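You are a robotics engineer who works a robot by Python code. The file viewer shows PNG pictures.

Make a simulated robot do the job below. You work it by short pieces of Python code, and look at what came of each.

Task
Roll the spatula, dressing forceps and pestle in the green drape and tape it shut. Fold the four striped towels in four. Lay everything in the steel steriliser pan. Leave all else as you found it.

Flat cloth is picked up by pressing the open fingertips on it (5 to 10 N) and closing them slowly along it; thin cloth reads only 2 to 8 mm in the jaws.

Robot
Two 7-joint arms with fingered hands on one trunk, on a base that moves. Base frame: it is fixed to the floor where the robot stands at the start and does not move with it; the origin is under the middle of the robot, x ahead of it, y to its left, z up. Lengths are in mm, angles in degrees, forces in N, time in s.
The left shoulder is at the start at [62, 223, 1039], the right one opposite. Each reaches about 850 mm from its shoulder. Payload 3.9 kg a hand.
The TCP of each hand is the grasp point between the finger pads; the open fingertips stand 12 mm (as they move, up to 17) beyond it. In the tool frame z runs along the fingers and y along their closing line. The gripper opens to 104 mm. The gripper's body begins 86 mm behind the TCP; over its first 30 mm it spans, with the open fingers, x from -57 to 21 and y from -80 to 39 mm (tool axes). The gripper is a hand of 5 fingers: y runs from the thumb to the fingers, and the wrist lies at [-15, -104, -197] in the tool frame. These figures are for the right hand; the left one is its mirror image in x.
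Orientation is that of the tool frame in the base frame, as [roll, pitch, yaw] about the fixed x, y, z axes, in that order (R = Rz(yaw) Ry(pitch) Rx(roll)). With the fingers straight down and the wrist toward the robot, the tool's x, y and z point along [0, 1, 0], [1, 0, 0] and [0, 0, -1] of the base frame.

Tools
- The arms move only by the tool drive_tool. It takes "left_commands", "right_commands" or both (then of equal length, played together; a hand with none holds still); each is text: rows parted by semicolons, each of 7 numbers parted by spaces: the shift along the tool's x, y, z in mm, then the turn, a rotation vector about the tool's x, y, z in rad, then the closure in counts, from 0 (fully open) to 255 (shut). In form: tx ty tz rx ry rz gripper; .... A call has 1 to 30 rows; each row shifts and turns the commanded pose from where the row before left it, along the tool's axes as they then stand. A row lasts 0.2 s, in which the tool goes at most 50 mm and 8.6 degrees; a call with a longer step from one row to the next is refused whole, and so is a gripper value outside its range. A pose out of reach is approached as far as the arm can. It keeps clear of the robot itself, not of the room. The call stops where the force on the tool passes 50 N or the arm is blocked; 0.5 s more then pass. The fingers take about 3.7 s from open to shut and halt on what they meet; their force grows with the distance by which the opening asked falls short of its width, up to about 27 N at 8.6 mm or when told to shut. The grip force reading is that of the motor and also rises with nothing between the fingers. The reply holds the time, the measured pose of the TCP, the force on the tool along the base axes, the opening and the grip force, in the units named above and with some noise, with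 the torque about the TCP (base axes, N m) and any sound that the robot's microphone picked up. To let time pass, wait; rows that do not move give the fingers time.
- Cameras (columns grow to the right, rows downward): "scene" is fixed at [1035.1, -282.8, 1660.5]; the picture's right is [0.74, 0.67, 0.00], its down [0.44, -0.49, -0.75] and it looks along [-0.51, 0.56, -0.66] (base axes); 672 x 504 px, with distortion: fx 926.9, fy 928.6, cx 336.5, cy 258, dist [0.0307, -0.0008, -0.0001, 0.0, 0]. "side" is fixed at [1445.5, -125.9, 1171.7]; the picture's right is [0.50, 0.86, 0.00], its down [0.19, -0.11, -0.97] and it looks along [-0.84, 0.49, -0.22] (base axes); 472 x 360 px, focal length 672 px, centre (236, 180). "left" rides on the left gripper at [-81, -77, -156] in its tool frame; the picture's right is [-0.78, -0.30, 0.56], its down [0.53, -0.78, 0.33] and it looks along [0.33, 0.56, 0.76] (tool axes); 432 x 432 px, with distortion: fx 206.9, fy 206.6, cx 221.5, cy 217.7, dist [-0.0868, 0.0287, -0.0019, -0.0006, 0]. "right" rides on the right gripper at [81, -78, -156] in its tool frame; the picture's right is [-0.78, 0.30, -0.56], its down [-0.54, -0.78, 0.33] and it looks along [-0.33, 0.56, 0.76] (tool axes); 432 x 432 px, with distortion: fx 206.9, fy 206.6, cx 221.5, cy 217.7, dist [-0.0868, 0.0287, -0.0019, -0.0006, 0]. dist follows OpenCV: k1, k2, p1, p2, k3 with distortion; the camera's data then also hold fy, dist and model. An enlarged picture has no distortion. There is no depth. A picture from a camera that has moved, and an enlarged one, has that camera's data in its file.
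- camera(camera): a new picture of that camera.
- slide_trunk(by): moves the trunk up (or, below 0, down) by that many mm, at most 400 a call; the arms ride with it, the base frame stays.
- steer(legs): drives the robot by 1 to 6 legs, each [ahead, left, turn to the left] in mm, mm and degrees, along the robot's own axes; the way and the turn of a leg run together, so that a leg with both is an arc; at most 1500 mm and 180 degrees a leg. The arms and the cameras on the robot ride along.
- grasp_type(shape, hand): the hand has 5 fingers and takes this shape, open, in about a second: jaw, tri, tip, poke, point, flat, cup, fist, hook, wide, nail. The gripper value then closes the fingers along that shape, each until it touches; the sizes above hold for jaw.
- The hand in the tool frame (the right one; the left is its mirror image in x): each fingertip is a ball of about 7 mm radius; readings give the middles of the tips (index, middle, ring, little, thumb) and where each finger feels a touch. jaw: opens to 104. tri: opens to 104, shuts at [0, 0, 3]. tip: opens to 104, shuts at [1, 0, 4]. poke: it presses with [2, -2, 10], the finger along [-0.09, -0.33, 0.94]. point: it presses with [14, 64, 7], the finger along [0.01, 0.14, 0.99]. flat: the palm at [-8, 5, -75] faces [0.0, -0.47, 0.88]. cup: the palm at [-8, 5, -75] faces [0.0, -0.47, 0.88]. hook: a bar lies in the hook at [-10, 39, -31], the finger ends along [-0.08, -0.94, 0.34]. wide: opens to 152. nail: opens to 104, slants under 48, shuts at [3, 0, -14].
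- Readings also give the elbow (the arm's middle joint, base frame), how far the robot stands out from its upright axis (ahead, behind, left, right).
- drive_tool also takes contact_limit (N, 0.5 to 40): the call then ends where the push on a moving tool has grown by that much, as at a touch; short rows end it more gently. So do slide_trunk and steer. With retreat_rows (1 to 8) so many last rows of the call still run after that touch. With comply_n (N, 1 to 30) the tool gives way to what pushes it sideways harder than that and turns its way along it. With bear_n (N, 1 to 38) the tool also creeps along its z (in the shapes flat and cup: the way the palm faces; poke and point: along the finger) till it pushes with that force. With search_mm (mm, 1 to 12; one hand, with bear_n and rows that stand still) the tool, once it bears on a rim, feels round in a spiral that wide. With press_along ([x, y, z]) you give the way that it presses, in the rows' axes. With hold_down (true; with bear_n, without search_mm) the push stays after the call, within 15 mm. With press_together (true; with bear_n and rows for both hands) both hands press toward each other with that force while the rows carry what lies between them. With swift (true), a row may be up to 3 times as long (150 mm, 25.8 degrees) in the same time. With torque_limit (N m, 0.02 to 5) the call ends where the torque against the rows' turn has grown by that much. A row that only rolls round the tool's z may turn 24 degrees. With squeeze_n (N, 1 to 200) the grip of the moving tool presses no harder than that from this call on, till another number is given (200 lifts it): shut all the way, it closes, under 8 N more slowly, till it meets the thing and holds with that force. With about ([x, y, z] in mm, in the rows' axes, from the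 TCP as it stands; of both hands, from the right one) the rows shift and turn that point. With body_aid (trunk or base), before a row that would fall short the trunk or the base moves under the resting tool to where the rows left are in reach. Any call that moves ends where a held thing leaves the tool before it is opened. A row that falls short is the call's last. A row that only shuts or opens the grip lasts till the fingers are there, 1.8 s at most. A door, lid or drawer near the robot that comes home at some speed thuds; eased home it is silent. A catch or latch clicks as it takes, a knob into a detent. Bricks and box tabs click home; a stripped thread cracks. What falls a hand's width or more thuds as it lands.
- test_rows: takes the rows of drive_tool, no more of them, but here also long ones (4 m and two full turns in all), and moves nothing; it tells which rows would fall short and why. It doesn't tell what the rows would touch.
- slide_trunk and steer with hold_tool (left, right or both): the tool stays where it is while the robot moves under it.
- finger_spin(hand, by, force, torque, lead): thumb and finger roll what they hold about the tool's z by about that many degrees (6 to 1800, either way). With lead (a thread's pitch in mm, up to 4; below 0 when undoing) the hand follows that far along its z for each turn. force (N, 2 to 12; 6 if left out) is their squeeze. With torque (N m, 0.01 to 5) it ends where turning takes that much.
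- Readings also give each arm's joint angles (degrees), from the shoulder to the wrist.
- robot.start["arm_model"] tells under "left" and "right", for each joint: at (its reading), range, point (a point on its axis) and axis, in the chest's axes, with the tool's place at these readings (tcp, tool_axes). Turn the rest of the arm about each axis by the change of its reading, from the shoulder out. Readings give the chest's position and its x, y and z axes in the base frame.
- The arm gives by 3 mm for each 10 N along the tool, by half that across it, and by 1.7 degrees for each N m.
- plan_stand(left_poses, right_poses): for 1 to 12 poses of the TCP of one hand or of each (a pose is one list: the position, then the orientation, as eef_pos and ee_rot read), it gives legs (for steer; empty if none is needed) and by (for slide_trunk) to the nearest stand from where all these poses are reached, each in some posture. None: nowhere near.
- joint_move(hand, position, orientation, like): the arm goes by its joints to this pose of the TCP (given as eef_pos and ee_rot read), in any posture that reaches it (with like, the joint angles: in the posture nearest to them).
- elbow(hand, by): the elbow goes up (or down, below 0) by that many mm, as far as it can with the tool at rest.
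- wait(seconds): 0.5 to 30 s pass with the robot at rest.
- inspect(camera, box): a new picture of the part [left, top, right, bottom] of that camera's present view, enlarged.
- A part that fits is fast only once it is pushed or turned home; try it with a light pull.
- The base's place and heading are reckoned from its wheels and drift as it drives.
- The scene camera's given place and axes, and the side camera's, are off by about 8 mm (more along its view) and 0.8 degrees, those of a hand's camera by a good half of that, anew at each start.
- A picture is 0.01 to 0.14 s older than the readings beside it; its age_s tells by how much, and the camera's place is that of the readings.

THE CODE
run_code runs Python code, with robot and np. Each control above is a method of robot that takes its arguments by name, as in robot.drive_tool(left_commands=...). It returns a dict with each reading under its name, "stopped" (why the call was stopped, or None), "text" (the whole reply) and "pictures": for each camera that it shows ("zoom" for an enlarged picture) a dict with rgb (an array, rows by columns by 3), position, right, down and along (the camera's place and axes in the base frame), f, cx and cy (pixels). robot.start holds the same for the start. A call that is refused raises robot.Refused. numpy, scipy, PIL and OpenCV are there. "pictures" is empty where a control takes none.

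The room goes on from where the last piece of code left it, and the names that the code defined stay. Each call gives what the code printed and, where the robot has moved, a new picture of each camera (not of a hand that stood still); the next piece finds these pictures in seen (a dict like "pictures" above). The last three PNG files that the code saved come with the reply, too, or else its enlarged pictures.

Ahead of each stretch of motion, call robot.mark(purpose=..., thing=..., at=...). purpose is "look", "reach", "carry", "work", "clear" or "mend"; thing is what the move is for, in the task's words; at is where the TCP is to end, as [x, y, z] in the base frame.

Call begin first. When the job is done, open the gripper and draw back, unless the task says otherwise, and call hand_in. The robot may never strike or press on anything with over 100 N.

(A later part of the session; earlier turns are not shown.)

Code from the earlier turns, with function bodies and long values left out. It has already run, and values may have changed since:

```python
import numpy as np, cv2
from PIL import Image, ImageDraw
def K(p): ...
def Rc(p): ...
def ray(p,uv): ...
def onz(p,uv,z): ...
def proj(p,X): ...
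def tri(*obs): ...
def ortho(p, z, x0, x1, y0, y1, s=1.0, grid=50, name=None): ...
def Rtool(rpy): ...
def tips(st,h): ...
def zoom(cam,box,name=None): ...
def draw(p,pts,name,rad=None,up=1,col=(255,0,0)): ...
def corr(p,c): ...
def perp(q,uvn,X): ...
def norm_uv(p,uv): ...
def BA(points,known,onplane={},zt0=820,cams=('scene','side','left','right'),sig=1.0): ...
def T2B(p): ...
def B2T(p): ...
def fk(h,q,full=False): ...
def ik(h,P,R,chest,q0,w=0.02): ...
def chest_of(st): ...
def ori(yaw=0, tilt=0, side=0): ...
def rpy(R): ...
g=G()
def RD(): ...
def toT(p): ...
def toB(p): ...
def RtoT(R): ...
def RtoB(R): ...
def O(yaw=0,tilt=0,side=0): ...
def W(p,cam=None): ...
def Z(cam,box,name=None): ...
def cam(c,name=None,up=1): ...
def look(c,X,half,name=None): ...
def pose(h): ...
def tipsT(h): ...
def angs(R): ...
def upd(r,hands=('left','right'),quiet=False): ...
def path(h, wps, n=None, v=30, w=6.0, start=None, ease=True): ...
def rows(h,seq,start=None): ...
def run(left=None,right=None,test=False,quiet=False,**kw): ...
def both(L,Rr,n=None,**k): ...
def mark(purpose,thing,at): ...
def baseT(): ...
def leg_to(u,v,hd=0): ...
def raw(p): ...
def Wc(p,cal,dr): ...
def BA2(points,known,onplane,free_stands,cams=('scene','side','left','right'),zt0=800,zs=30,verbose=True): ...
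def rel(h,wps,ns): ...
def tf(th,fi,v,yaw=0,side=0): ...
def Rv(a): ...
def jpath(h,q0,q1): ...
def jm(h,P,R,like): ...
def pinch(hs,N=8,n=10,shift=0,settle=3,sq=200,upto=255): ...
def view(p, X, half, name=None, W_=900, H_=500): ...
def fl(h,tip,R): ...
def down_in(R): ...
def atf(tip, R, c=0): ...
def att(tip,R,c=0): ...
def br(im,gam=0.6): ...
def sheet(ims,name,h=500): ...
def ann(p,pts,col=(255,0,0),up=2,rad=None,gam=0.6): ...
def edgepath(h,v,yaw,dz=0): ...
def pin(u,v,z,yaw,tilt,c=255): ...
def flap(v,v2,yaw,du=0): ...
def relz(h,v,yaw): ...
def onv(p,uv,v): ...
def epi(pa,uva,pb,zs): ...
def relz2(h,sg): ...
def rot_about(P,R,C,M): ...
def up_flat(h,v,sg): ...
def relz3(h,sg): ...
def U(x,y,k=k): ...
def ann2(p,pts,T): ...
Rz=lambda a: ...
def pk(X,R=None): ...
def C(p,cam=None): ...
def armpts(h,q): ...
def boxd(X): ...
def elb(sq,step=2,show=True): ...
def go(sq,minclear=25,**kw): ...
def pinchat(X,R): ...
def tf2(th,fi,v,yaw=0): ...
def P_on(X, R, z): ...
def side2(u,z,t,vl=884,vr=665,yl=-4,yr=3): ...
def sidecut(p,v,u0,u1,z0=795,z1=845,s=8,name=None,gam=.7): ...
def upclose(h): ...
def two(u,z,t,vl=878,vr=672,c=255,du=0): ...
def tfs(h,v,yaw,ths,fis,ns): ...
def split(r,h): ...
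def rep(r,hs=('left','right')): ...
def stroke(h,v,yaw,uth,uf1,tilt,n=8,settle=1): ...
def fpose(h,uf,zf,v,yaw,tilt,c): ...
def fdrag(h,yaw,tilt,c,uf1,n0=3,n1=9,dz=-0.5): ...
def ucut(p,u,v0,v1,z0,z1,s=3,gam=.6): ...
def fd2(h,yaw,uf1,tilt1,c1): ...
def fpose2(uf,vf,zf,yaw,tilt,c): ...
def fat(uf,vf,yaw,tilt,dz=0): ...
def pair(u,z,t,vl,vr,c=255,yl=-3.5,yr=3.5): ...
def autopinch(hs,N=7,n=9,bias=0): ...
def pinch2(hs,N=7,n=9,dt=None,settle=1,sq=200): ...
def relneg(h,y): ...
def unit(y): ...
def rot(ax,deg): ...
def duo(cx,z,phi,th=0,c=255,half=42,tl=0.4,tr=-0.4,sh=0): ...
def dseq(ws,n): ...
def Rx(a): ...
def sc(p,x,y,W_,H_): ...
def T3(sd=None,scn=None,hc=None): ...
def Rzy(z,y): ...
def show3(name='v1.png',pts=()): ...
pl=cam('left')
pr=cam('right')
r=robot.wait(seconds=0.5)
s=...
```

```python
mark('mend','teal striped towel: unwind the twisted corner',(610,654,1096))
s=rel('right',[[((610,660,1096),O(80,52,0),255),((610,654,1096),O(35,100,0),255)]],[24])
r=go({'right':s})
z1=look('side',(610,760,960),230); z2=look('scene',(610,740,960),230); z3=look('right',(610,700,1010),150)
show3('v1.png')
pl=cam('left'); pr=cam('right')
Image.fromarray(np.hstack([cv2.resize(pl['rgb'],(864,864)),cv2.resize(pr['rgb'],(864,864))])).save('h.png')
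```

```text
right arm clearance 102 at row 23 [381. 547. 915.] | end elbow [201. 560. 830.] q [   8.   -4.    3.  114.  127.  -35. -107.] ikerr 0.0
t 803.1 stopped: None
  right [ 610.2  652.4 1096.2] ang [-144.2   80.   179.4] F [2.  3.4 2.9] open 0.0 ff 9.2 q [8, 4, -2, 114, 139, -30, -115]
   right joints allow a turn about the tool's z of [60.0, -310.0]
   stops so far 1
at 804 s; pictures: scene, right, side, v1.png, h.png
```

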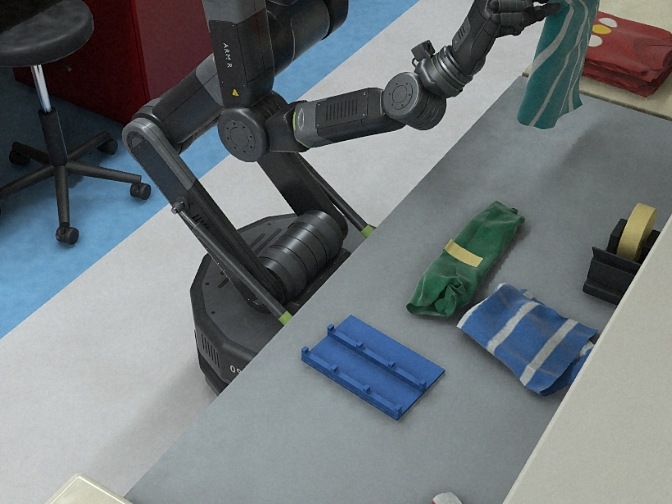

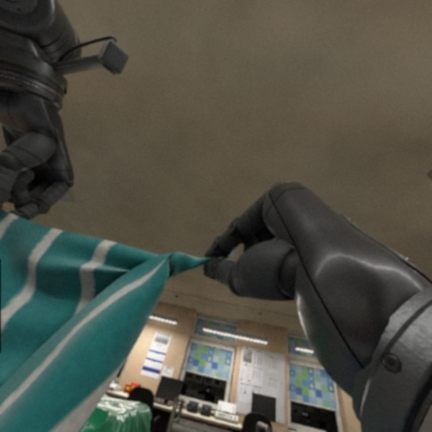

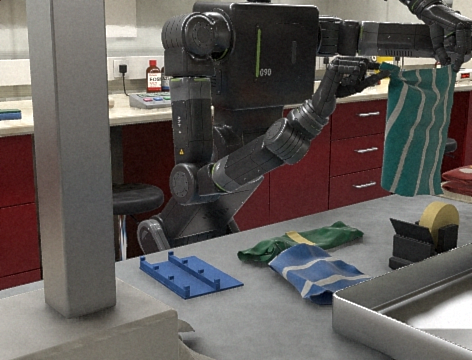

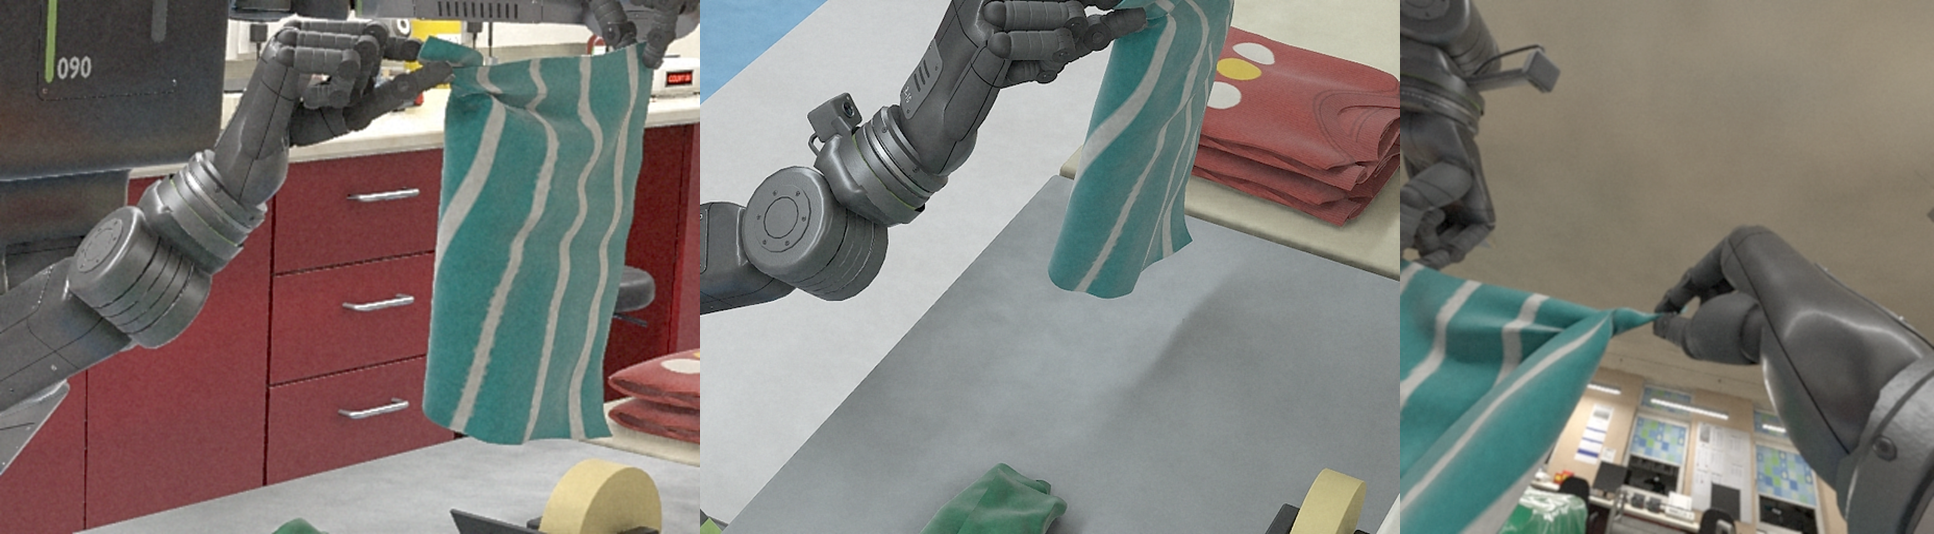

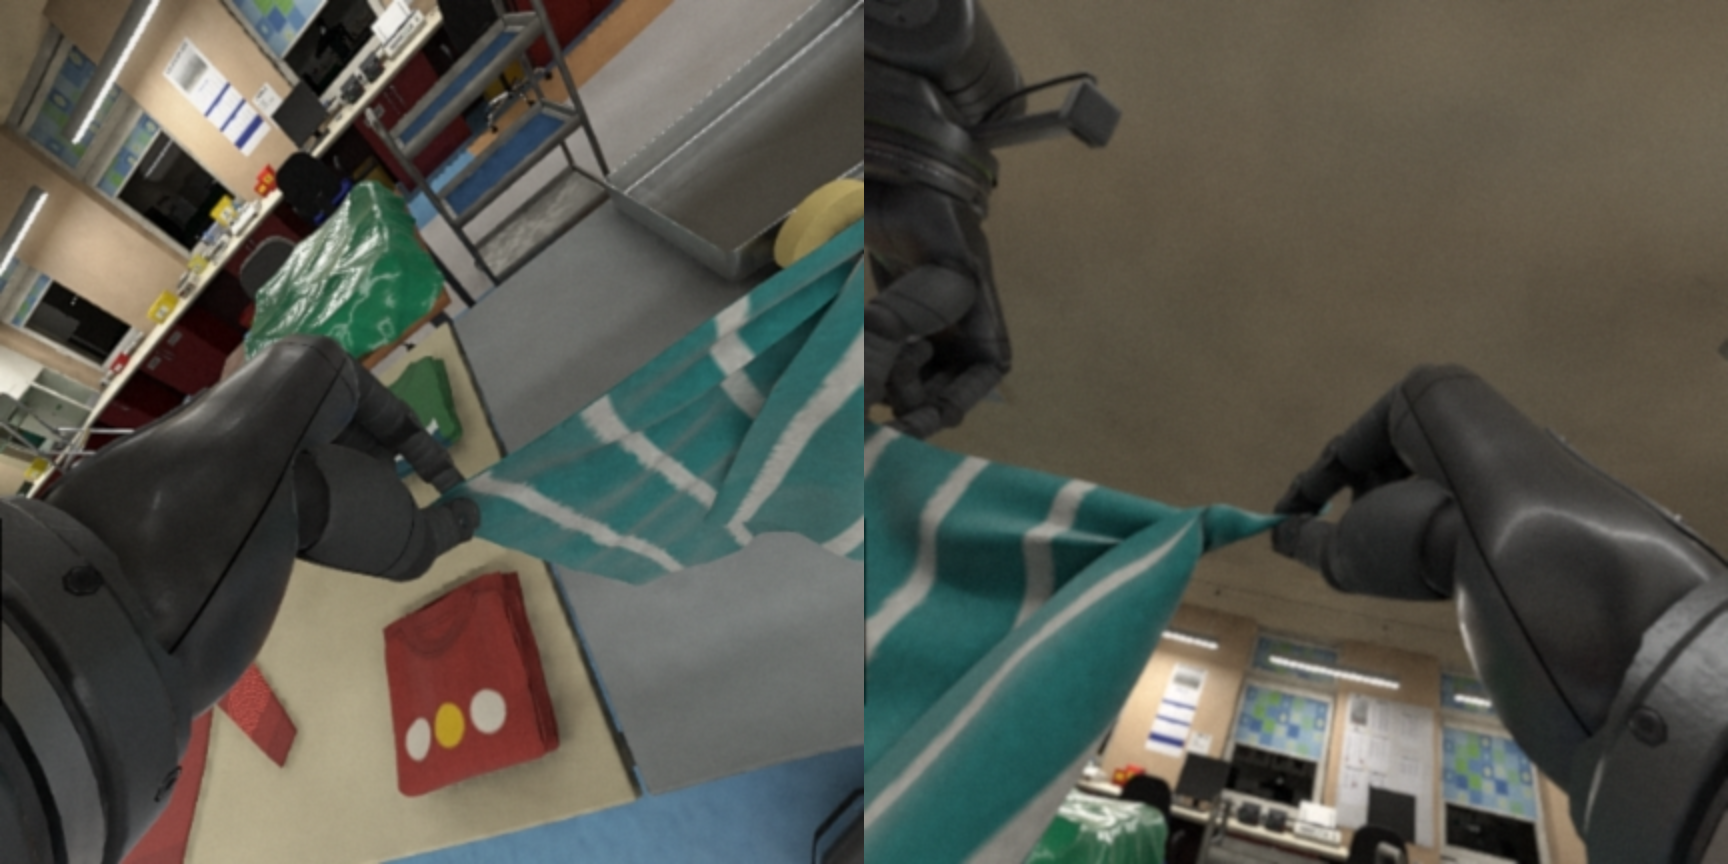

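```python
z1=look('side',(610,690,1080),55); z2=look('scene',(610,680,1070),50); z3=look('right',(615,690,1085),50)
ims=[cv2.resize(ann(z,(),up=2,gam=.6),sz) for z,sz in ((z1,(950,725)),(z3,(950,950)))]
Image.fromarray(np.hstack([np.vstack([ims[0],np.zeros((225,950,3),np.uint8)]),ims[1]])).save('v1.png')
Image.fromarray(cv2.resize(ann(z2,(),up=2,gam=.6),(1000,750))).save('v2.png')
```

```text
at 804 s; pictures: v1.png, v2.png
```

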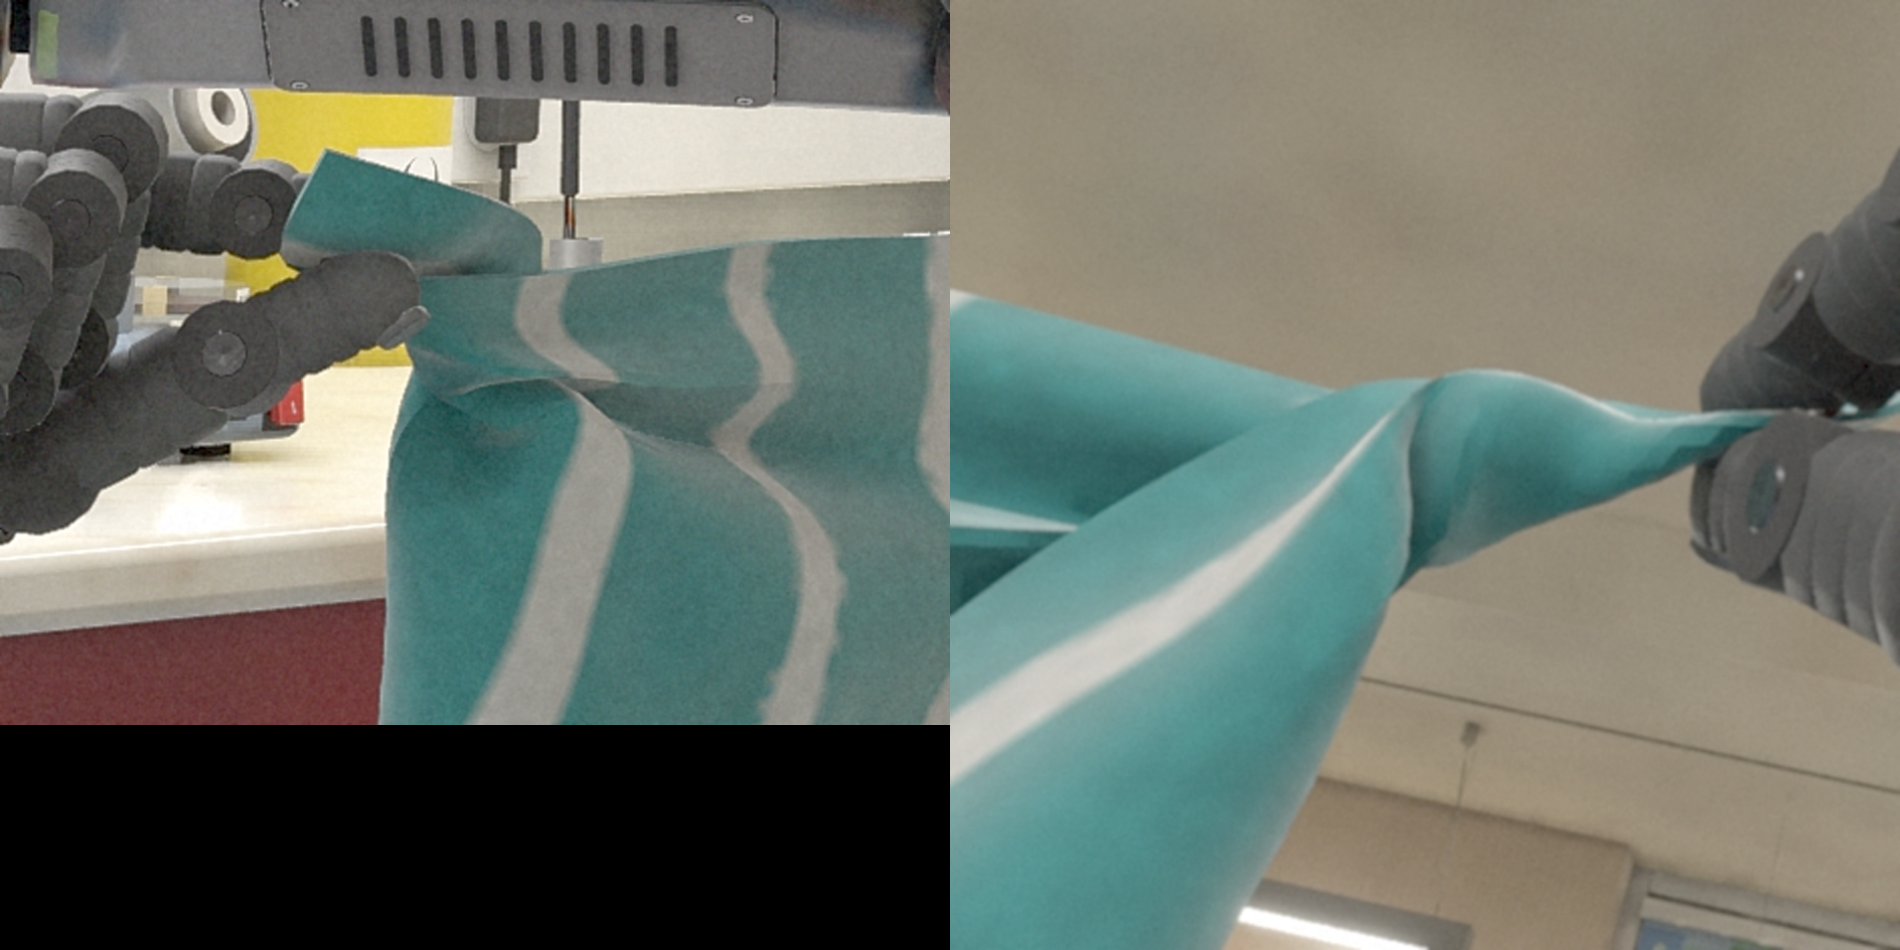

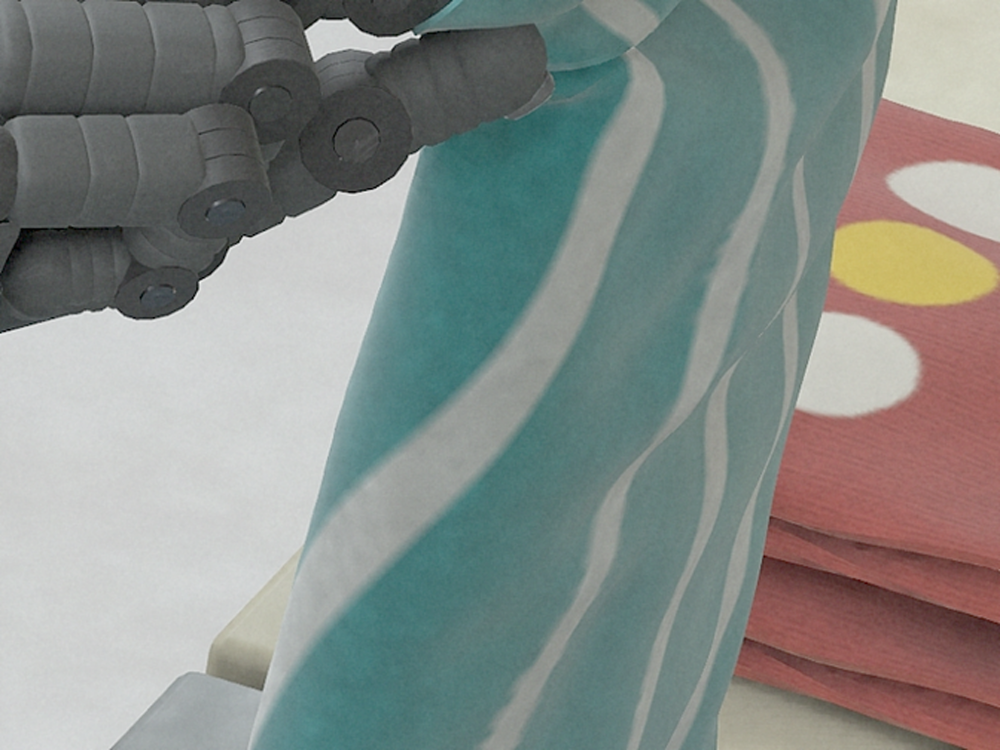

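```python
def seqG(yw=75,P=(610,654,1096),end=265,n1=5,st=8.0):
    s=rel('right',[(P,O(yw,100,0),255)],[n1])
    n=int(np.ceil(end/st))
    for i in range(1,n+1): s.append((np.array(P,float),Rv(end*i/n)@O(yw,100,0),255))
    return s
for yw in (65,80,90):
    s=seqG(yw,end=260,n1=7)
    print(yw,len(s),elb({'right':s}))
    t=robot.test_rows(right_commands=rows('right',s[::-1][::2][::-1]))['text']; print(t[:700])
    q=np.array(g.st['right_joint angles'],float)
    for i,(P,R,c) in enumerate(s):
        q,e,_=ik('right',toB(P),RtoB(R),chest_of(g.st),q)
        if i%5==0 or i==len(s)-1: print(i,q.round(),round(e,1))
```

```text
right arm clearance 65 at row 10 [434. 519. 905.] | end elbow [ 307.  255. 1105.] q [  72.   63.  -60.  122. -111.   41.  -81.] ikerr 187.6
65 40 64.74971386690473
right hand would fall short: row 9, 10, 11, 12, 13, 14, 15, 16, 17, 18, 19, 20 (row 9: joint 5, 6 at its end (1 is at the shoulder); short by 2.0 mm and 17.0 degrees; another posture of the arm reaches the last pose; with body_aid the robot looks for a place from which the rows are in reach)
right fingertips at the last pose, as now bent (base frame): [[500.0, 744.0, 1096.0], [493.0, 681.0, 1115.0], [490.0, 667.0, 1103.0], [489.0, 658.0, 1095.0], [489.0, 741.0, 1095.0]]
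0 [  10.   -2.    4.  112.  127.  -39. -102.] 0.0
5 [ 19.   1.   8. 100. 129. -57. -86.] 0.0
10 [  34.    1.    9.   75.  140.  -91. -112.] 0.0
15 [  57.   19.  -32.   49.  164. -115. -162.] 2.8
20 [  56.   20.  -18.   67.  138. -115. -172.] 64.6
25 [  58.   21.  -12.   90.  116. -115. -172.] 134.2
30 [  68.   27.  -24.  116.   94. -115. -172.] 187.6
35 [ 90.  57. -72. 107. -79.  61. -83.] 0.0
39 [  72.   63.  -60.  122. -111.   41.  -81.] 0.0
right arm clearance 69 at row 8 [437. 508. 911.] | end elbow [ 287.  274. 1018.] q [  43.   56.  -32.  124. -116.   39.  -80.] ikerr 130.2
80 40 69.2607269926382
right hand would fall short: row 8, 9, 10, 11, 12, 13, 14, 15, 16, 17, 18, 19, 20 (row 8: joint 5, 6 at its end (1 is at the shoulder); short by 1.0 mm and 6.0 degrees; another posture of the arm reaches the last pose; with body_aid the robot looks for a place from which the rows are in reach)
right fingertips at the last pose, as now bent (base frame): [[500.0, 743.0, 1097.0], [491.0, 678.0, 1100.0], [486.0, 668.0, 1086.0], [485.0, 661.0, 1075.0], [489.0, 742.0, 1096.0]]
0 [  11.   -2.    4.  111.  127.  -41. -100.] 0.0
5 [ 25.   2.   9.  91. 131. -69. -78.] 0.0
10 [  42.    5.    5.   66.  141. -100. -104.] 0.0
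15 [  64.   23.  -43.   49.  164. -115. -156.] 7.2
20 [  64.   25.  -29.   65.  136. -115. -172.] 42.5
25 [  61.   24.  -16.   92.  110. -115. -172.] 97.7
30 [ 141.   45. -147.  125.   68.   -5. -172.] 115.3
35 [ 80.  62. -65. 115. -87.  50. -68.] 0.0
39 [  43.   56.  -32.  124. -116.   39.  -80.] 0.0
right arm clearance 69 at row 6 [431. 508. 908.] | end elbow [ 295.  246. 1186.] q [ 110.   67. -120.  124.  -34.  -15. -139.] ikerr 103.8
90 40 68.92427467507721
right hand would fall short: row 8, 9, 10, 11, 12, 13, 14, 15, 16, 17, 18, 19, 20 (row 8: joint 5, 6 at its end (1 is at the shoulder); short by 1.0 mm and 15.0 degrees; another posture of the arm reaches the last pose; with body_aid the robot looks for a place from which the rows are in reach)
right fingertips at the last pose, as now bent (base frame): [[500.0, 743.0, 1098.0], [489.0, 678.0, 1091.0], [484.0, 671.0, 1074.0], [482.0, 666.0, 1063.0], [489.0, 742.0, 1097.0]]
0 [ 11.  -2.   5. 111. 127. -42. -99.] 0.0
5 [ 29.   2.   9.  84. 133. -76. -74.] 0.0
10 [  48.    7.    0.   58.  142. -106. -100.] 0.0
15 [  70.   26.  -51.   50.  164. -115. -152.] 11.6
20 [  70.   28.  -38.   64.  135. -115. -172.] 27.5
25 [  63.   25.  -18.   93.  105. -115. -172.] 72.5
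30 [ 143.   46. -147.  126.   76.   -8. -172.] 90.9
35 [ 140.   54. -147.  121.   39.   -1. -172.] 11.6
39 [ 110.   67. -120.  124.  -34.  -15. -139.] 0.0
at 804 s; pictures: scene, side
```

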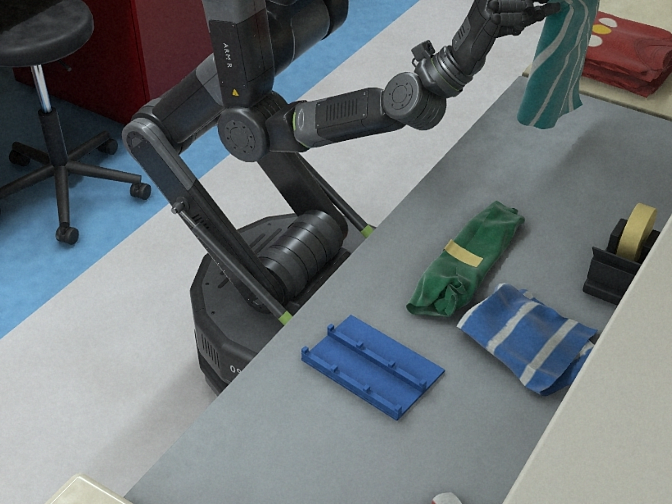

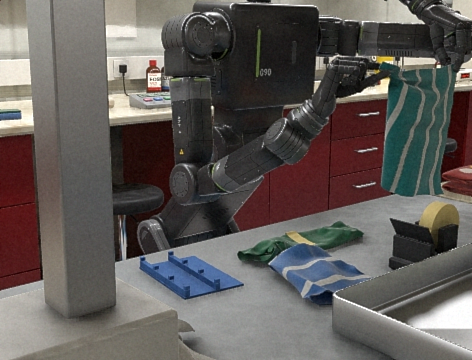

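```python
L=rel('left',[[((690,884,1100),O(0,25,0),255),((745,884,1088),O(0,40,0),255)],[((725,884,1050),O(0,48,0),255),((600,884,930),O(0,55,0),255),((500,884,840),O(0,60,0),255),((458,884,815),O(0,62,0),255)]],[10,22])
R=rel('right',[[((690,656,1100),O(28,85,0),255),((745,656,1088),O(20,72,0),255)],[((725,656,1050),O(20,70,0),255),((600,656,930),O(20,65,0),255),((500,656,840),O(20,62,0),255),((452,656,818),O(20,62,0),255)]],[10,22])
print(elb({'left':L,'right':R}))
print(robot.test_rows(left_commands=rows('left',L[::-1][::2][::-1]),right_commands=rows('right',R[::-1][::2][::-1]))['text'][:600])
```

```text
left arm clearance 119 at row 14 [ 336. 1112.  915.] | end elbow [ 104. 1164.  883.] q [ -9.  36. -59. 118. -97. -66. 104.] ikerr 0.0
right arm clearance 96 at row 22 [377. 566. 903.] | end elbow [156. 299. 931.] q [  2.  51. -70. 120. -98. -58. 118.] ikerr 0.0
96.32339195945471
every row is in reach
left fingertips at the last pose, as now bent (base frame): [[314.0, 939.0, 819.0], [254.0, 939.0, 841.0], [245.0, 955.0, 842.0], [238.0, 966.0, 842.0], [306.0, 937.0, 807.0]]
right fingertips at the last pose, as now bent (base frame): [[343.0, 721.0, 821.0], [295.0, 681.0, 843.0], [297.0, 663.0, 845.0], [299.0, 650.0, 847.0], [339.0, 715.0, 812.0]]
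at 804 s; pictures: scene, side
```

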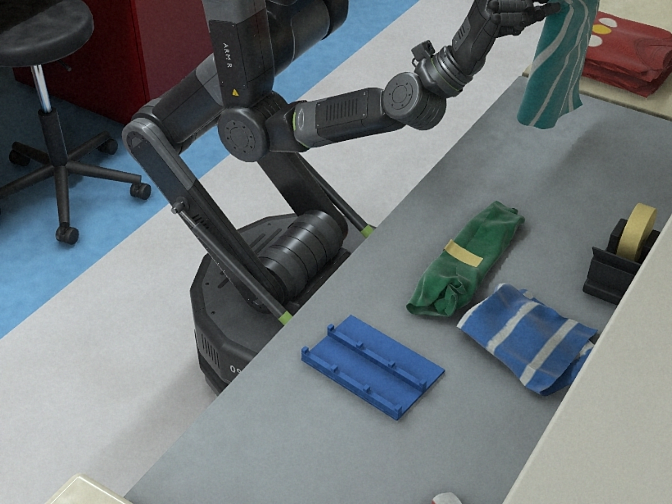

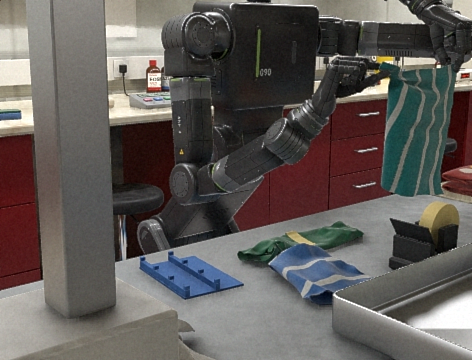

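```python
def qpath(h,s,ev=3):
    q=np.array(g.st[h+'_joint angles'],float)
    for i,(P,R_,c) in enumerate(s):
        q,e,_=ik(h,toB(P),RtoB(R_),chest_of(g.st),q)
        if i%ev==0 or i==len(s)-1: print(h,i,P.round(),q.round(),round(e,1))
qpath('left',L); qpath('right',R)
```

```text
left 0 [ 616.  886. 1096.] [114.  42. -92. 119.  62. -82.  79.] 0.0
left 3 [ 670.  884. 1100.] [106.  41. -88. 115.  47. -80.  77.] 0.0
left 6 [ 719.  884. 1097.] [ 92.  39. -79. 112.  27. -78.  74.] 0.0
left 9 [ 745.  884. 1088.] [ 75.  35. -65. 109.  10. -75.  67.] 0.0
left 12 [ 727.  884. 1052.] [ 48.  26. -43. 115. -11. -70.  52.] 0.0
left 15 [ 689.  884. 1008.] [ 32.  22. -37. 121. -23. -64.  48.] 0.0
left 18 [643. 884. 967.] [ 19.  23. -37. 126. -35. -58.  53.] 0.0
left 21 [597. 884. 928.] [  7.  25. -39. 128. -51. -53.  63.] 0.0
left 24 [554. 884. 886.] [ -2.  28. -43. 126. -69. -51.  78.] 0.0
left 27 [509. 884. 846.] [ -6.  33. -51. 122. -85. -57.  94.] 0.0
left 30 [464. 884. 818.] [ -8.  36. -58. 118. -96. -65. 103.] 0.0
left 31 [458. 884. 815.] [ -9.  36. -59. 118. -97. -66. 104.] 0.0
right 0 [ 617.  653. 1097.] [   9.   -3.    2.  114.  126.  -34. -105.] 0.0
right 3 [ 670.  656. 1100.] [ 17.   5.  -5. 112. 108. -18. -88.] 0.0
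right 6 [ 718.  656. 1097.] [ 29.  25. -24. 109. -29. -11.  61.] 0.0
right 9 [ 745.  656. 1088.] [ 37.  28. -32. 107. -25. -22.  62.] 0.0
right 12 [ 726.  656. 1052.] [ 31.  28. -31. 110. -28. -21.  62.] 0.0
right 15 [ 688.  656. 1007.] [ 20.  28. -29. 114. -34. -20.  64.] 0.0
right 18 [642. 656. 966.] [  9.  27. -26. 119. -43. -18.  67.] 0.0
right 21 [596. 656. 926.] [ -3.  24. -23. 122. -54. -13.  72.] 0.0
right 24 [552. 656. 883.] [-16.  15. -15. 122.  56.   2. -48.] 0.0
right 27 [506. 656. 844.] [ -5.  44. -48. 121.  85.  40. -65.] 0.0
right 30 [458. 656. 820.] [ -7.  47. -56. 120.  78.  49. -61.] 0.0
right 31 [452. 656. 818.] [ -8.  47. -57. 120.  77.  50. -60.] 0.0
at 804 s; pictures: none, as the robot has not moved
```

```python
mark('mend','teal striped towel: lay it out to re-grip the twisted corner',(452,656,818))
L=rel('left',[[((690,884,1100),O(0,25,0),255),((745,884,1088),O(0,40,0),255)],[((725,884,1050),O(0,48,0),255),((600,884,930),O(0,55,0),255),((500,884,840),O(0,60,0),255),((460,884,815),O(0,62,0),255)]],[9,20])
R=rel('right',[[((690,656,1100),O(25,85,0),255),((745,656,1088),O(12,72,0),255)],[((725,656,1050),O(10,70,0),255),((600,656,930),O(8,65,0),255),((500,656,840),O(6,62,0),255),((452,656,818),O(5,62,0),255)]],[9,20])
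r=go({'left':L,'right':R})
z1=look('side',(560,740,820),200); z2=look('scene',(580,760,810),200); z3=look('right',(480,690,810),100)
show3('v1.png')
p=cam('scene'); im=ortho(p,803,400,820,560,960,2.0,50,'o.png')
```

```text
left arm clearance 119 at row 12 [ 351. 1119.  931.] | end elbow [ 105. 1163.  883.] q [ -9.  36. -59. 118. -97. -66. 104.] ikerr 0.0
right arm clearance 102 at row 0 [386. 545. 919.] | end elbow [115. 351. 889.] q [ -7.  38. -62. 119. -97. -65. 105.] ikerr 0.0
t 811.0 stopped: None
  left [461.3 883.  814.7] ang [ 0.2 61.9 -0.4] F [ 0.1 -0.6  0.5] open 5.0 ff 9.2 q [30, 40, -105, 118, -79, -99, 105]
  right [452.8 656.  818.4] ang [ 4.6 62.1  0.4] F [1.4 2.3 1. ] open 0.0 ff 9.2 q [-23, 27, -41, 119, 70, 46, -69]
   left joints allow a turn about the tool's z of [270.0, -130.0]
   right joints allow a turn about the tool's z of [20.0, -50.0]
   stops so far 1
at 811 s; pictures: scene, right, left, side, v1.png, o.png
```

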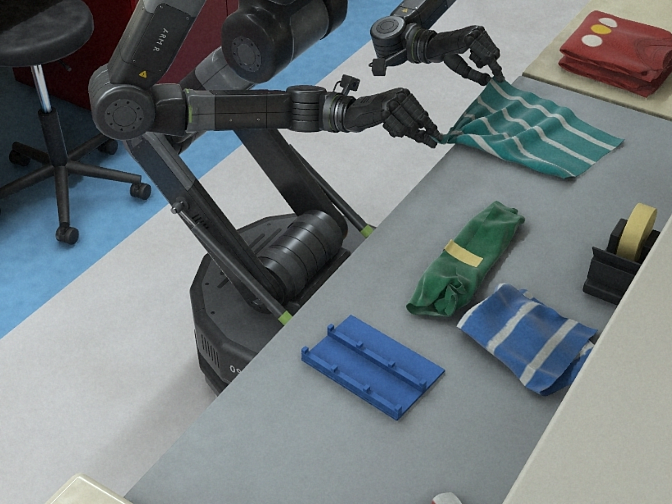

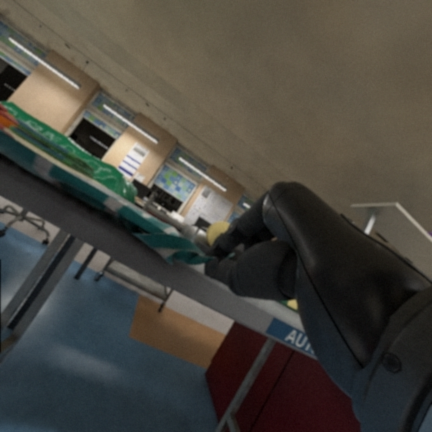

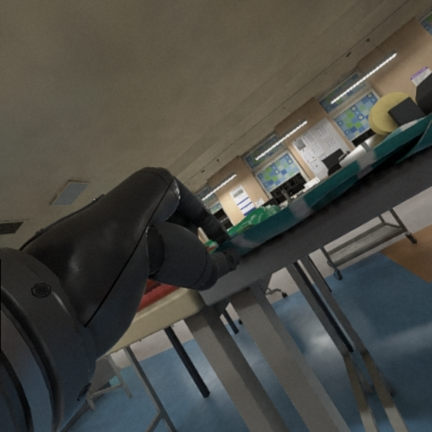

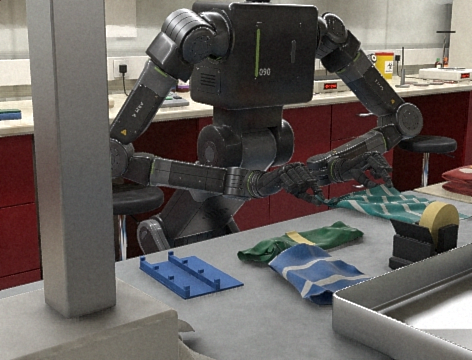

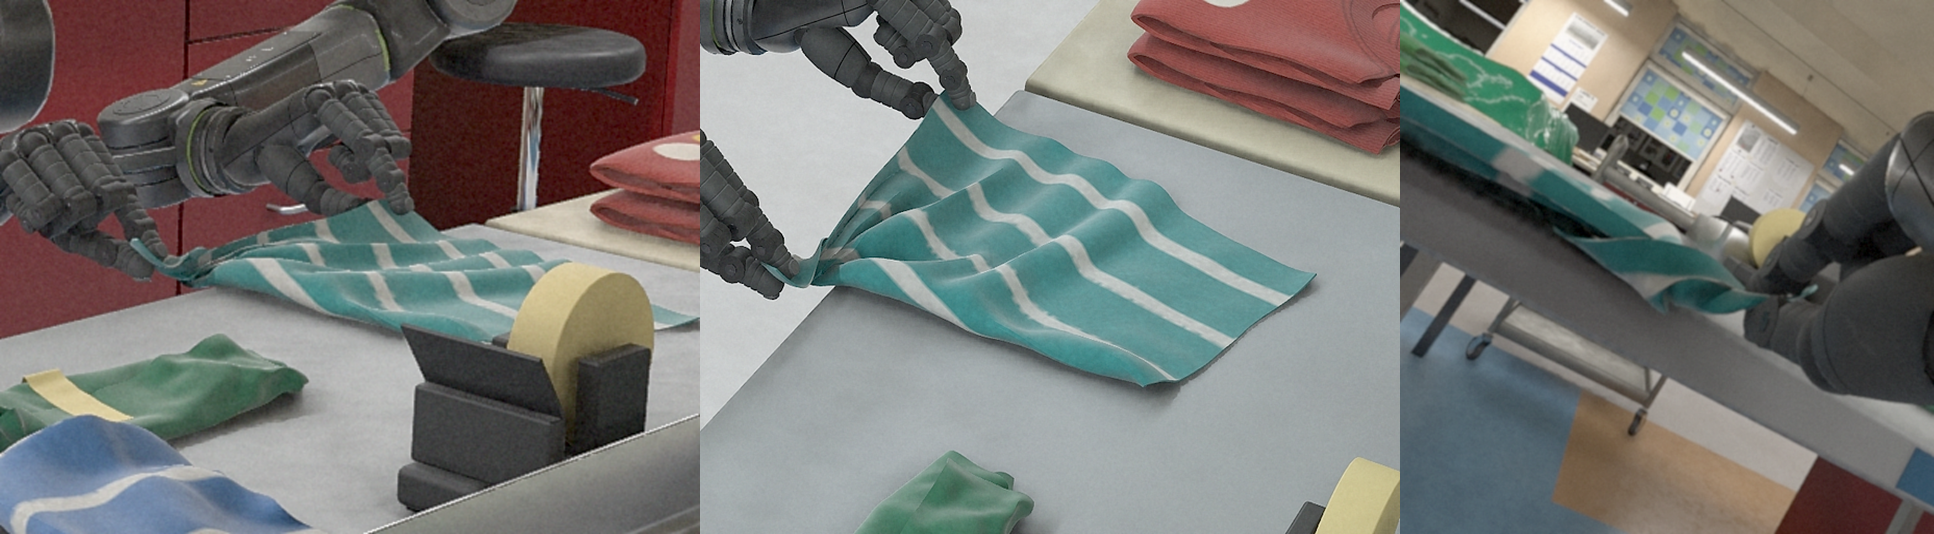

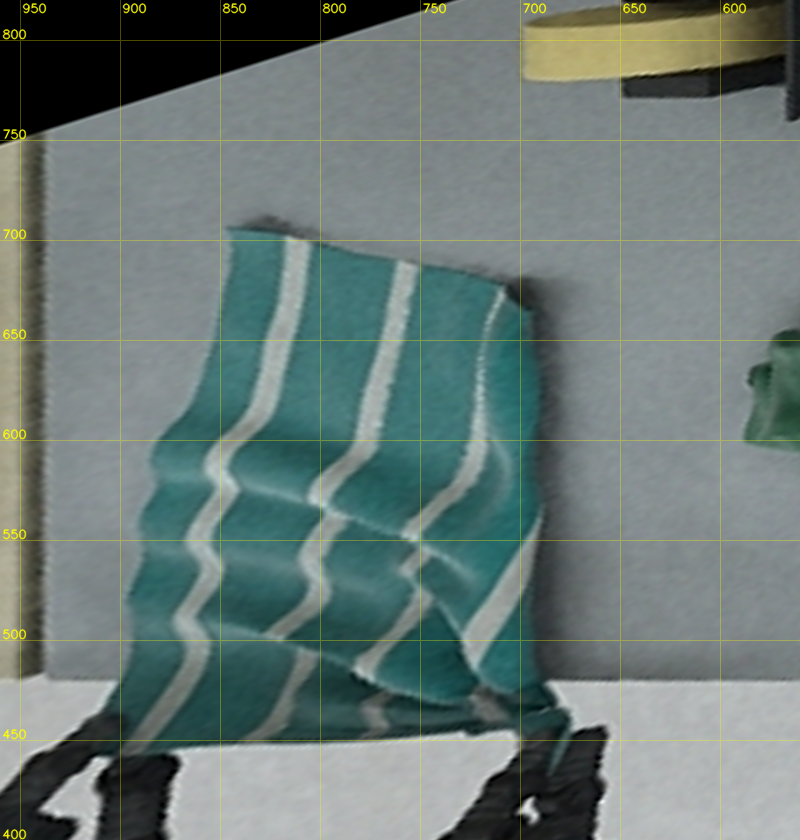

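```python
mark('mend','teal striped towel: let the twisted corner unwind',(415,625,822))
P,R_=pose('right')
s=rel('right',[(P,R_,200),[(P+[-15,-12,2],R_,165),(P+[-36,-28,4],O(12,60,0),150)]],[3,5])
r=go({'right':s})
z1=look('side',(490,700,810),100); z2=look('scene',(500,720,810),110); z3=look('right',(470,700,810),70)
show3('v1.png')
p=cam('scene'); im=ortho(p,803,400,820,560,960,2.0,50,'o.png')
```

```text
right arm clearance 200 at row 2 [232. 622. 818.] | end elbow [ 95. 303. 934.] q [-14.  49. -59. 124.  79.  60. -67.] ikerr 0.0
t 814.2 stopped: None
  right [416.8 627.3 822.5] ang [12.4 59.9 -0.4] F [1.4 2.1 1. ] open 42.7 ff 0.0 q [-29, 40, -40, 125, 69, 46, -62]
   right joints allow a turn about the tool's z of [30.0, -110.0]
   stops so far 1
at 815 s; pictures: scene, right, side, v1.png, o.png
```

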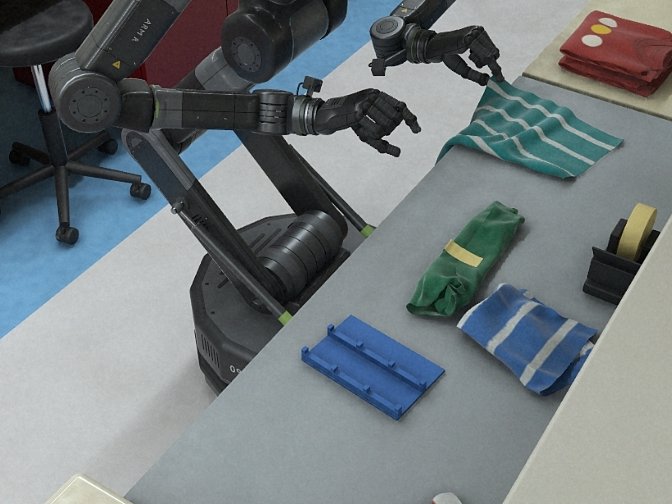

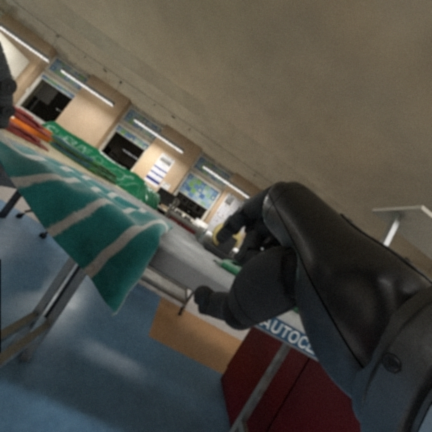

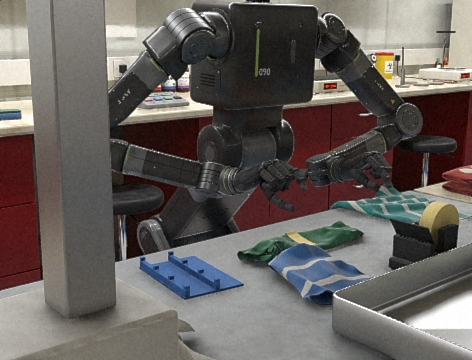

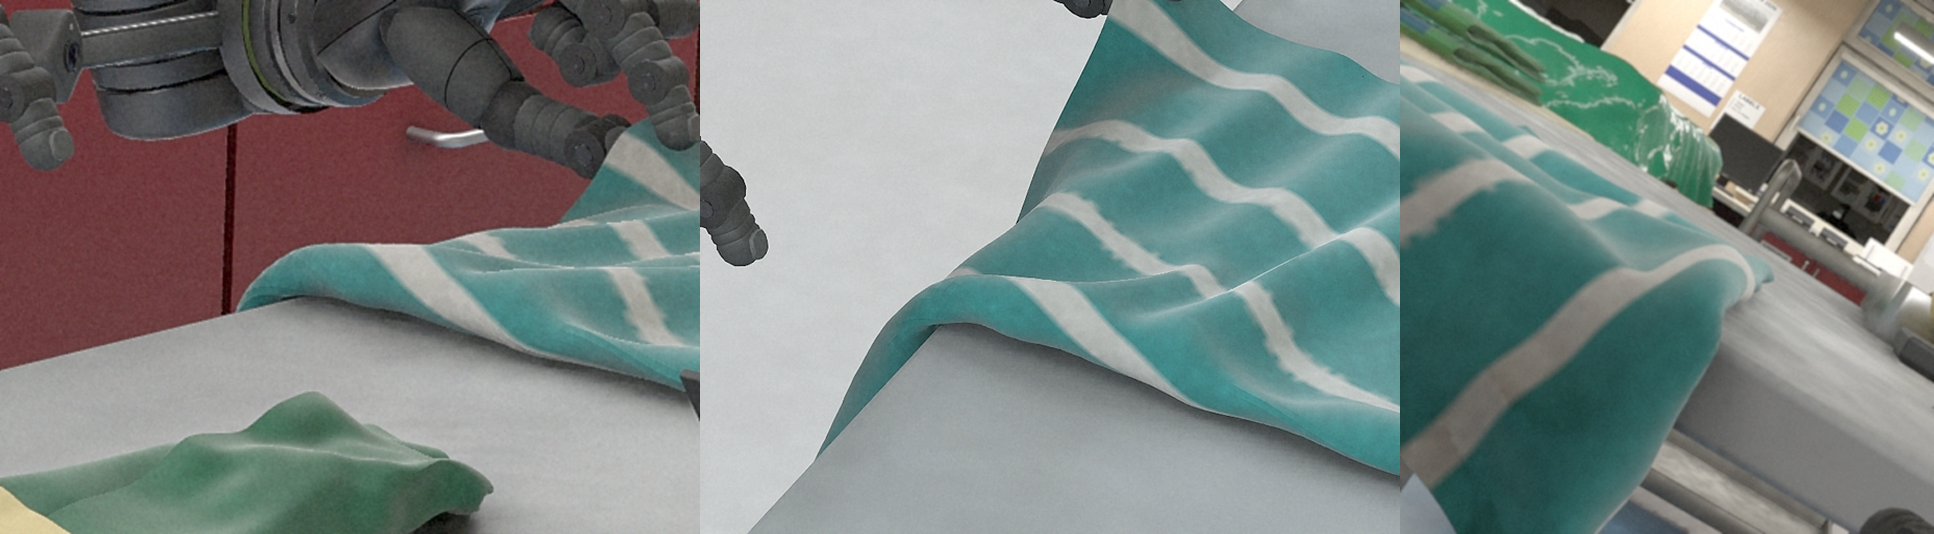

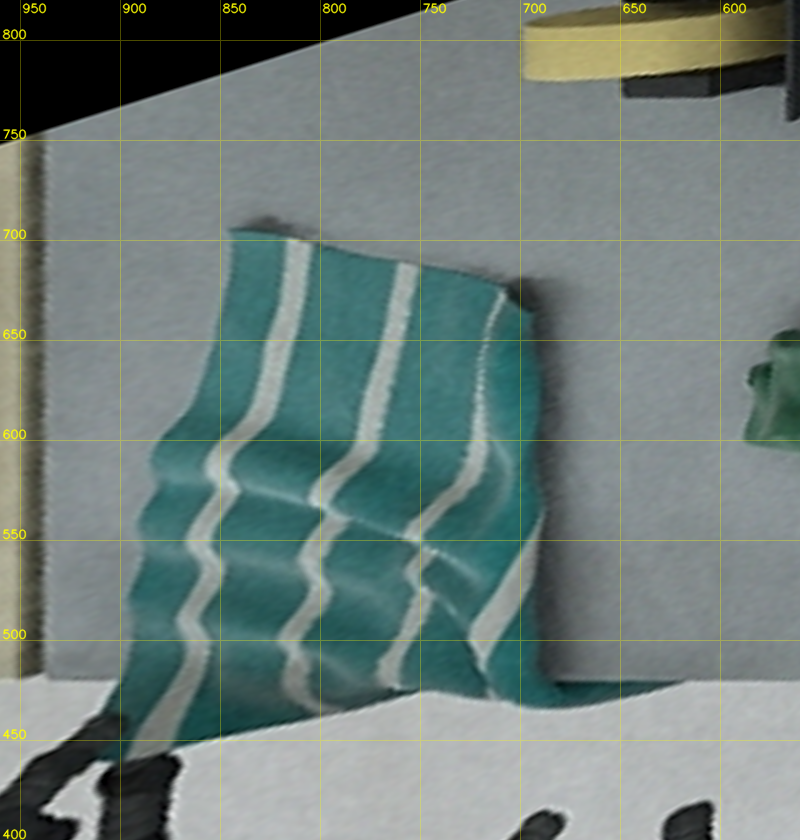

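```python
za=look('left',(470,700,760),90); zb=look('right',(470,700,760),75)
def show2(za,zb,name='h.png',pts=()):
    Image.fromarray(np.hstack([cv2.resize(ann(z,pts,up=2,gam=.6),(900,900)) for z in (za,zb)])).save(name)
show2(za,zb)
def T2(a,b):
    X,e=tri((za,sc(za,a[0],a[1],900,900)),(zb,sc(zb,b[0]-900,b[1],900,900))); print(X.round(1),e.round(1)); return X
pl=cam('left'); pr=cam('right')
Image.fromarray(np.hstack([cv2.resize(pl['rgb'],(864,864)),cv2.resize(pr['rgb'],(864,864))])).save('h2.png')
```

```text
at 815 s; pictures: h.png, h2.png
```

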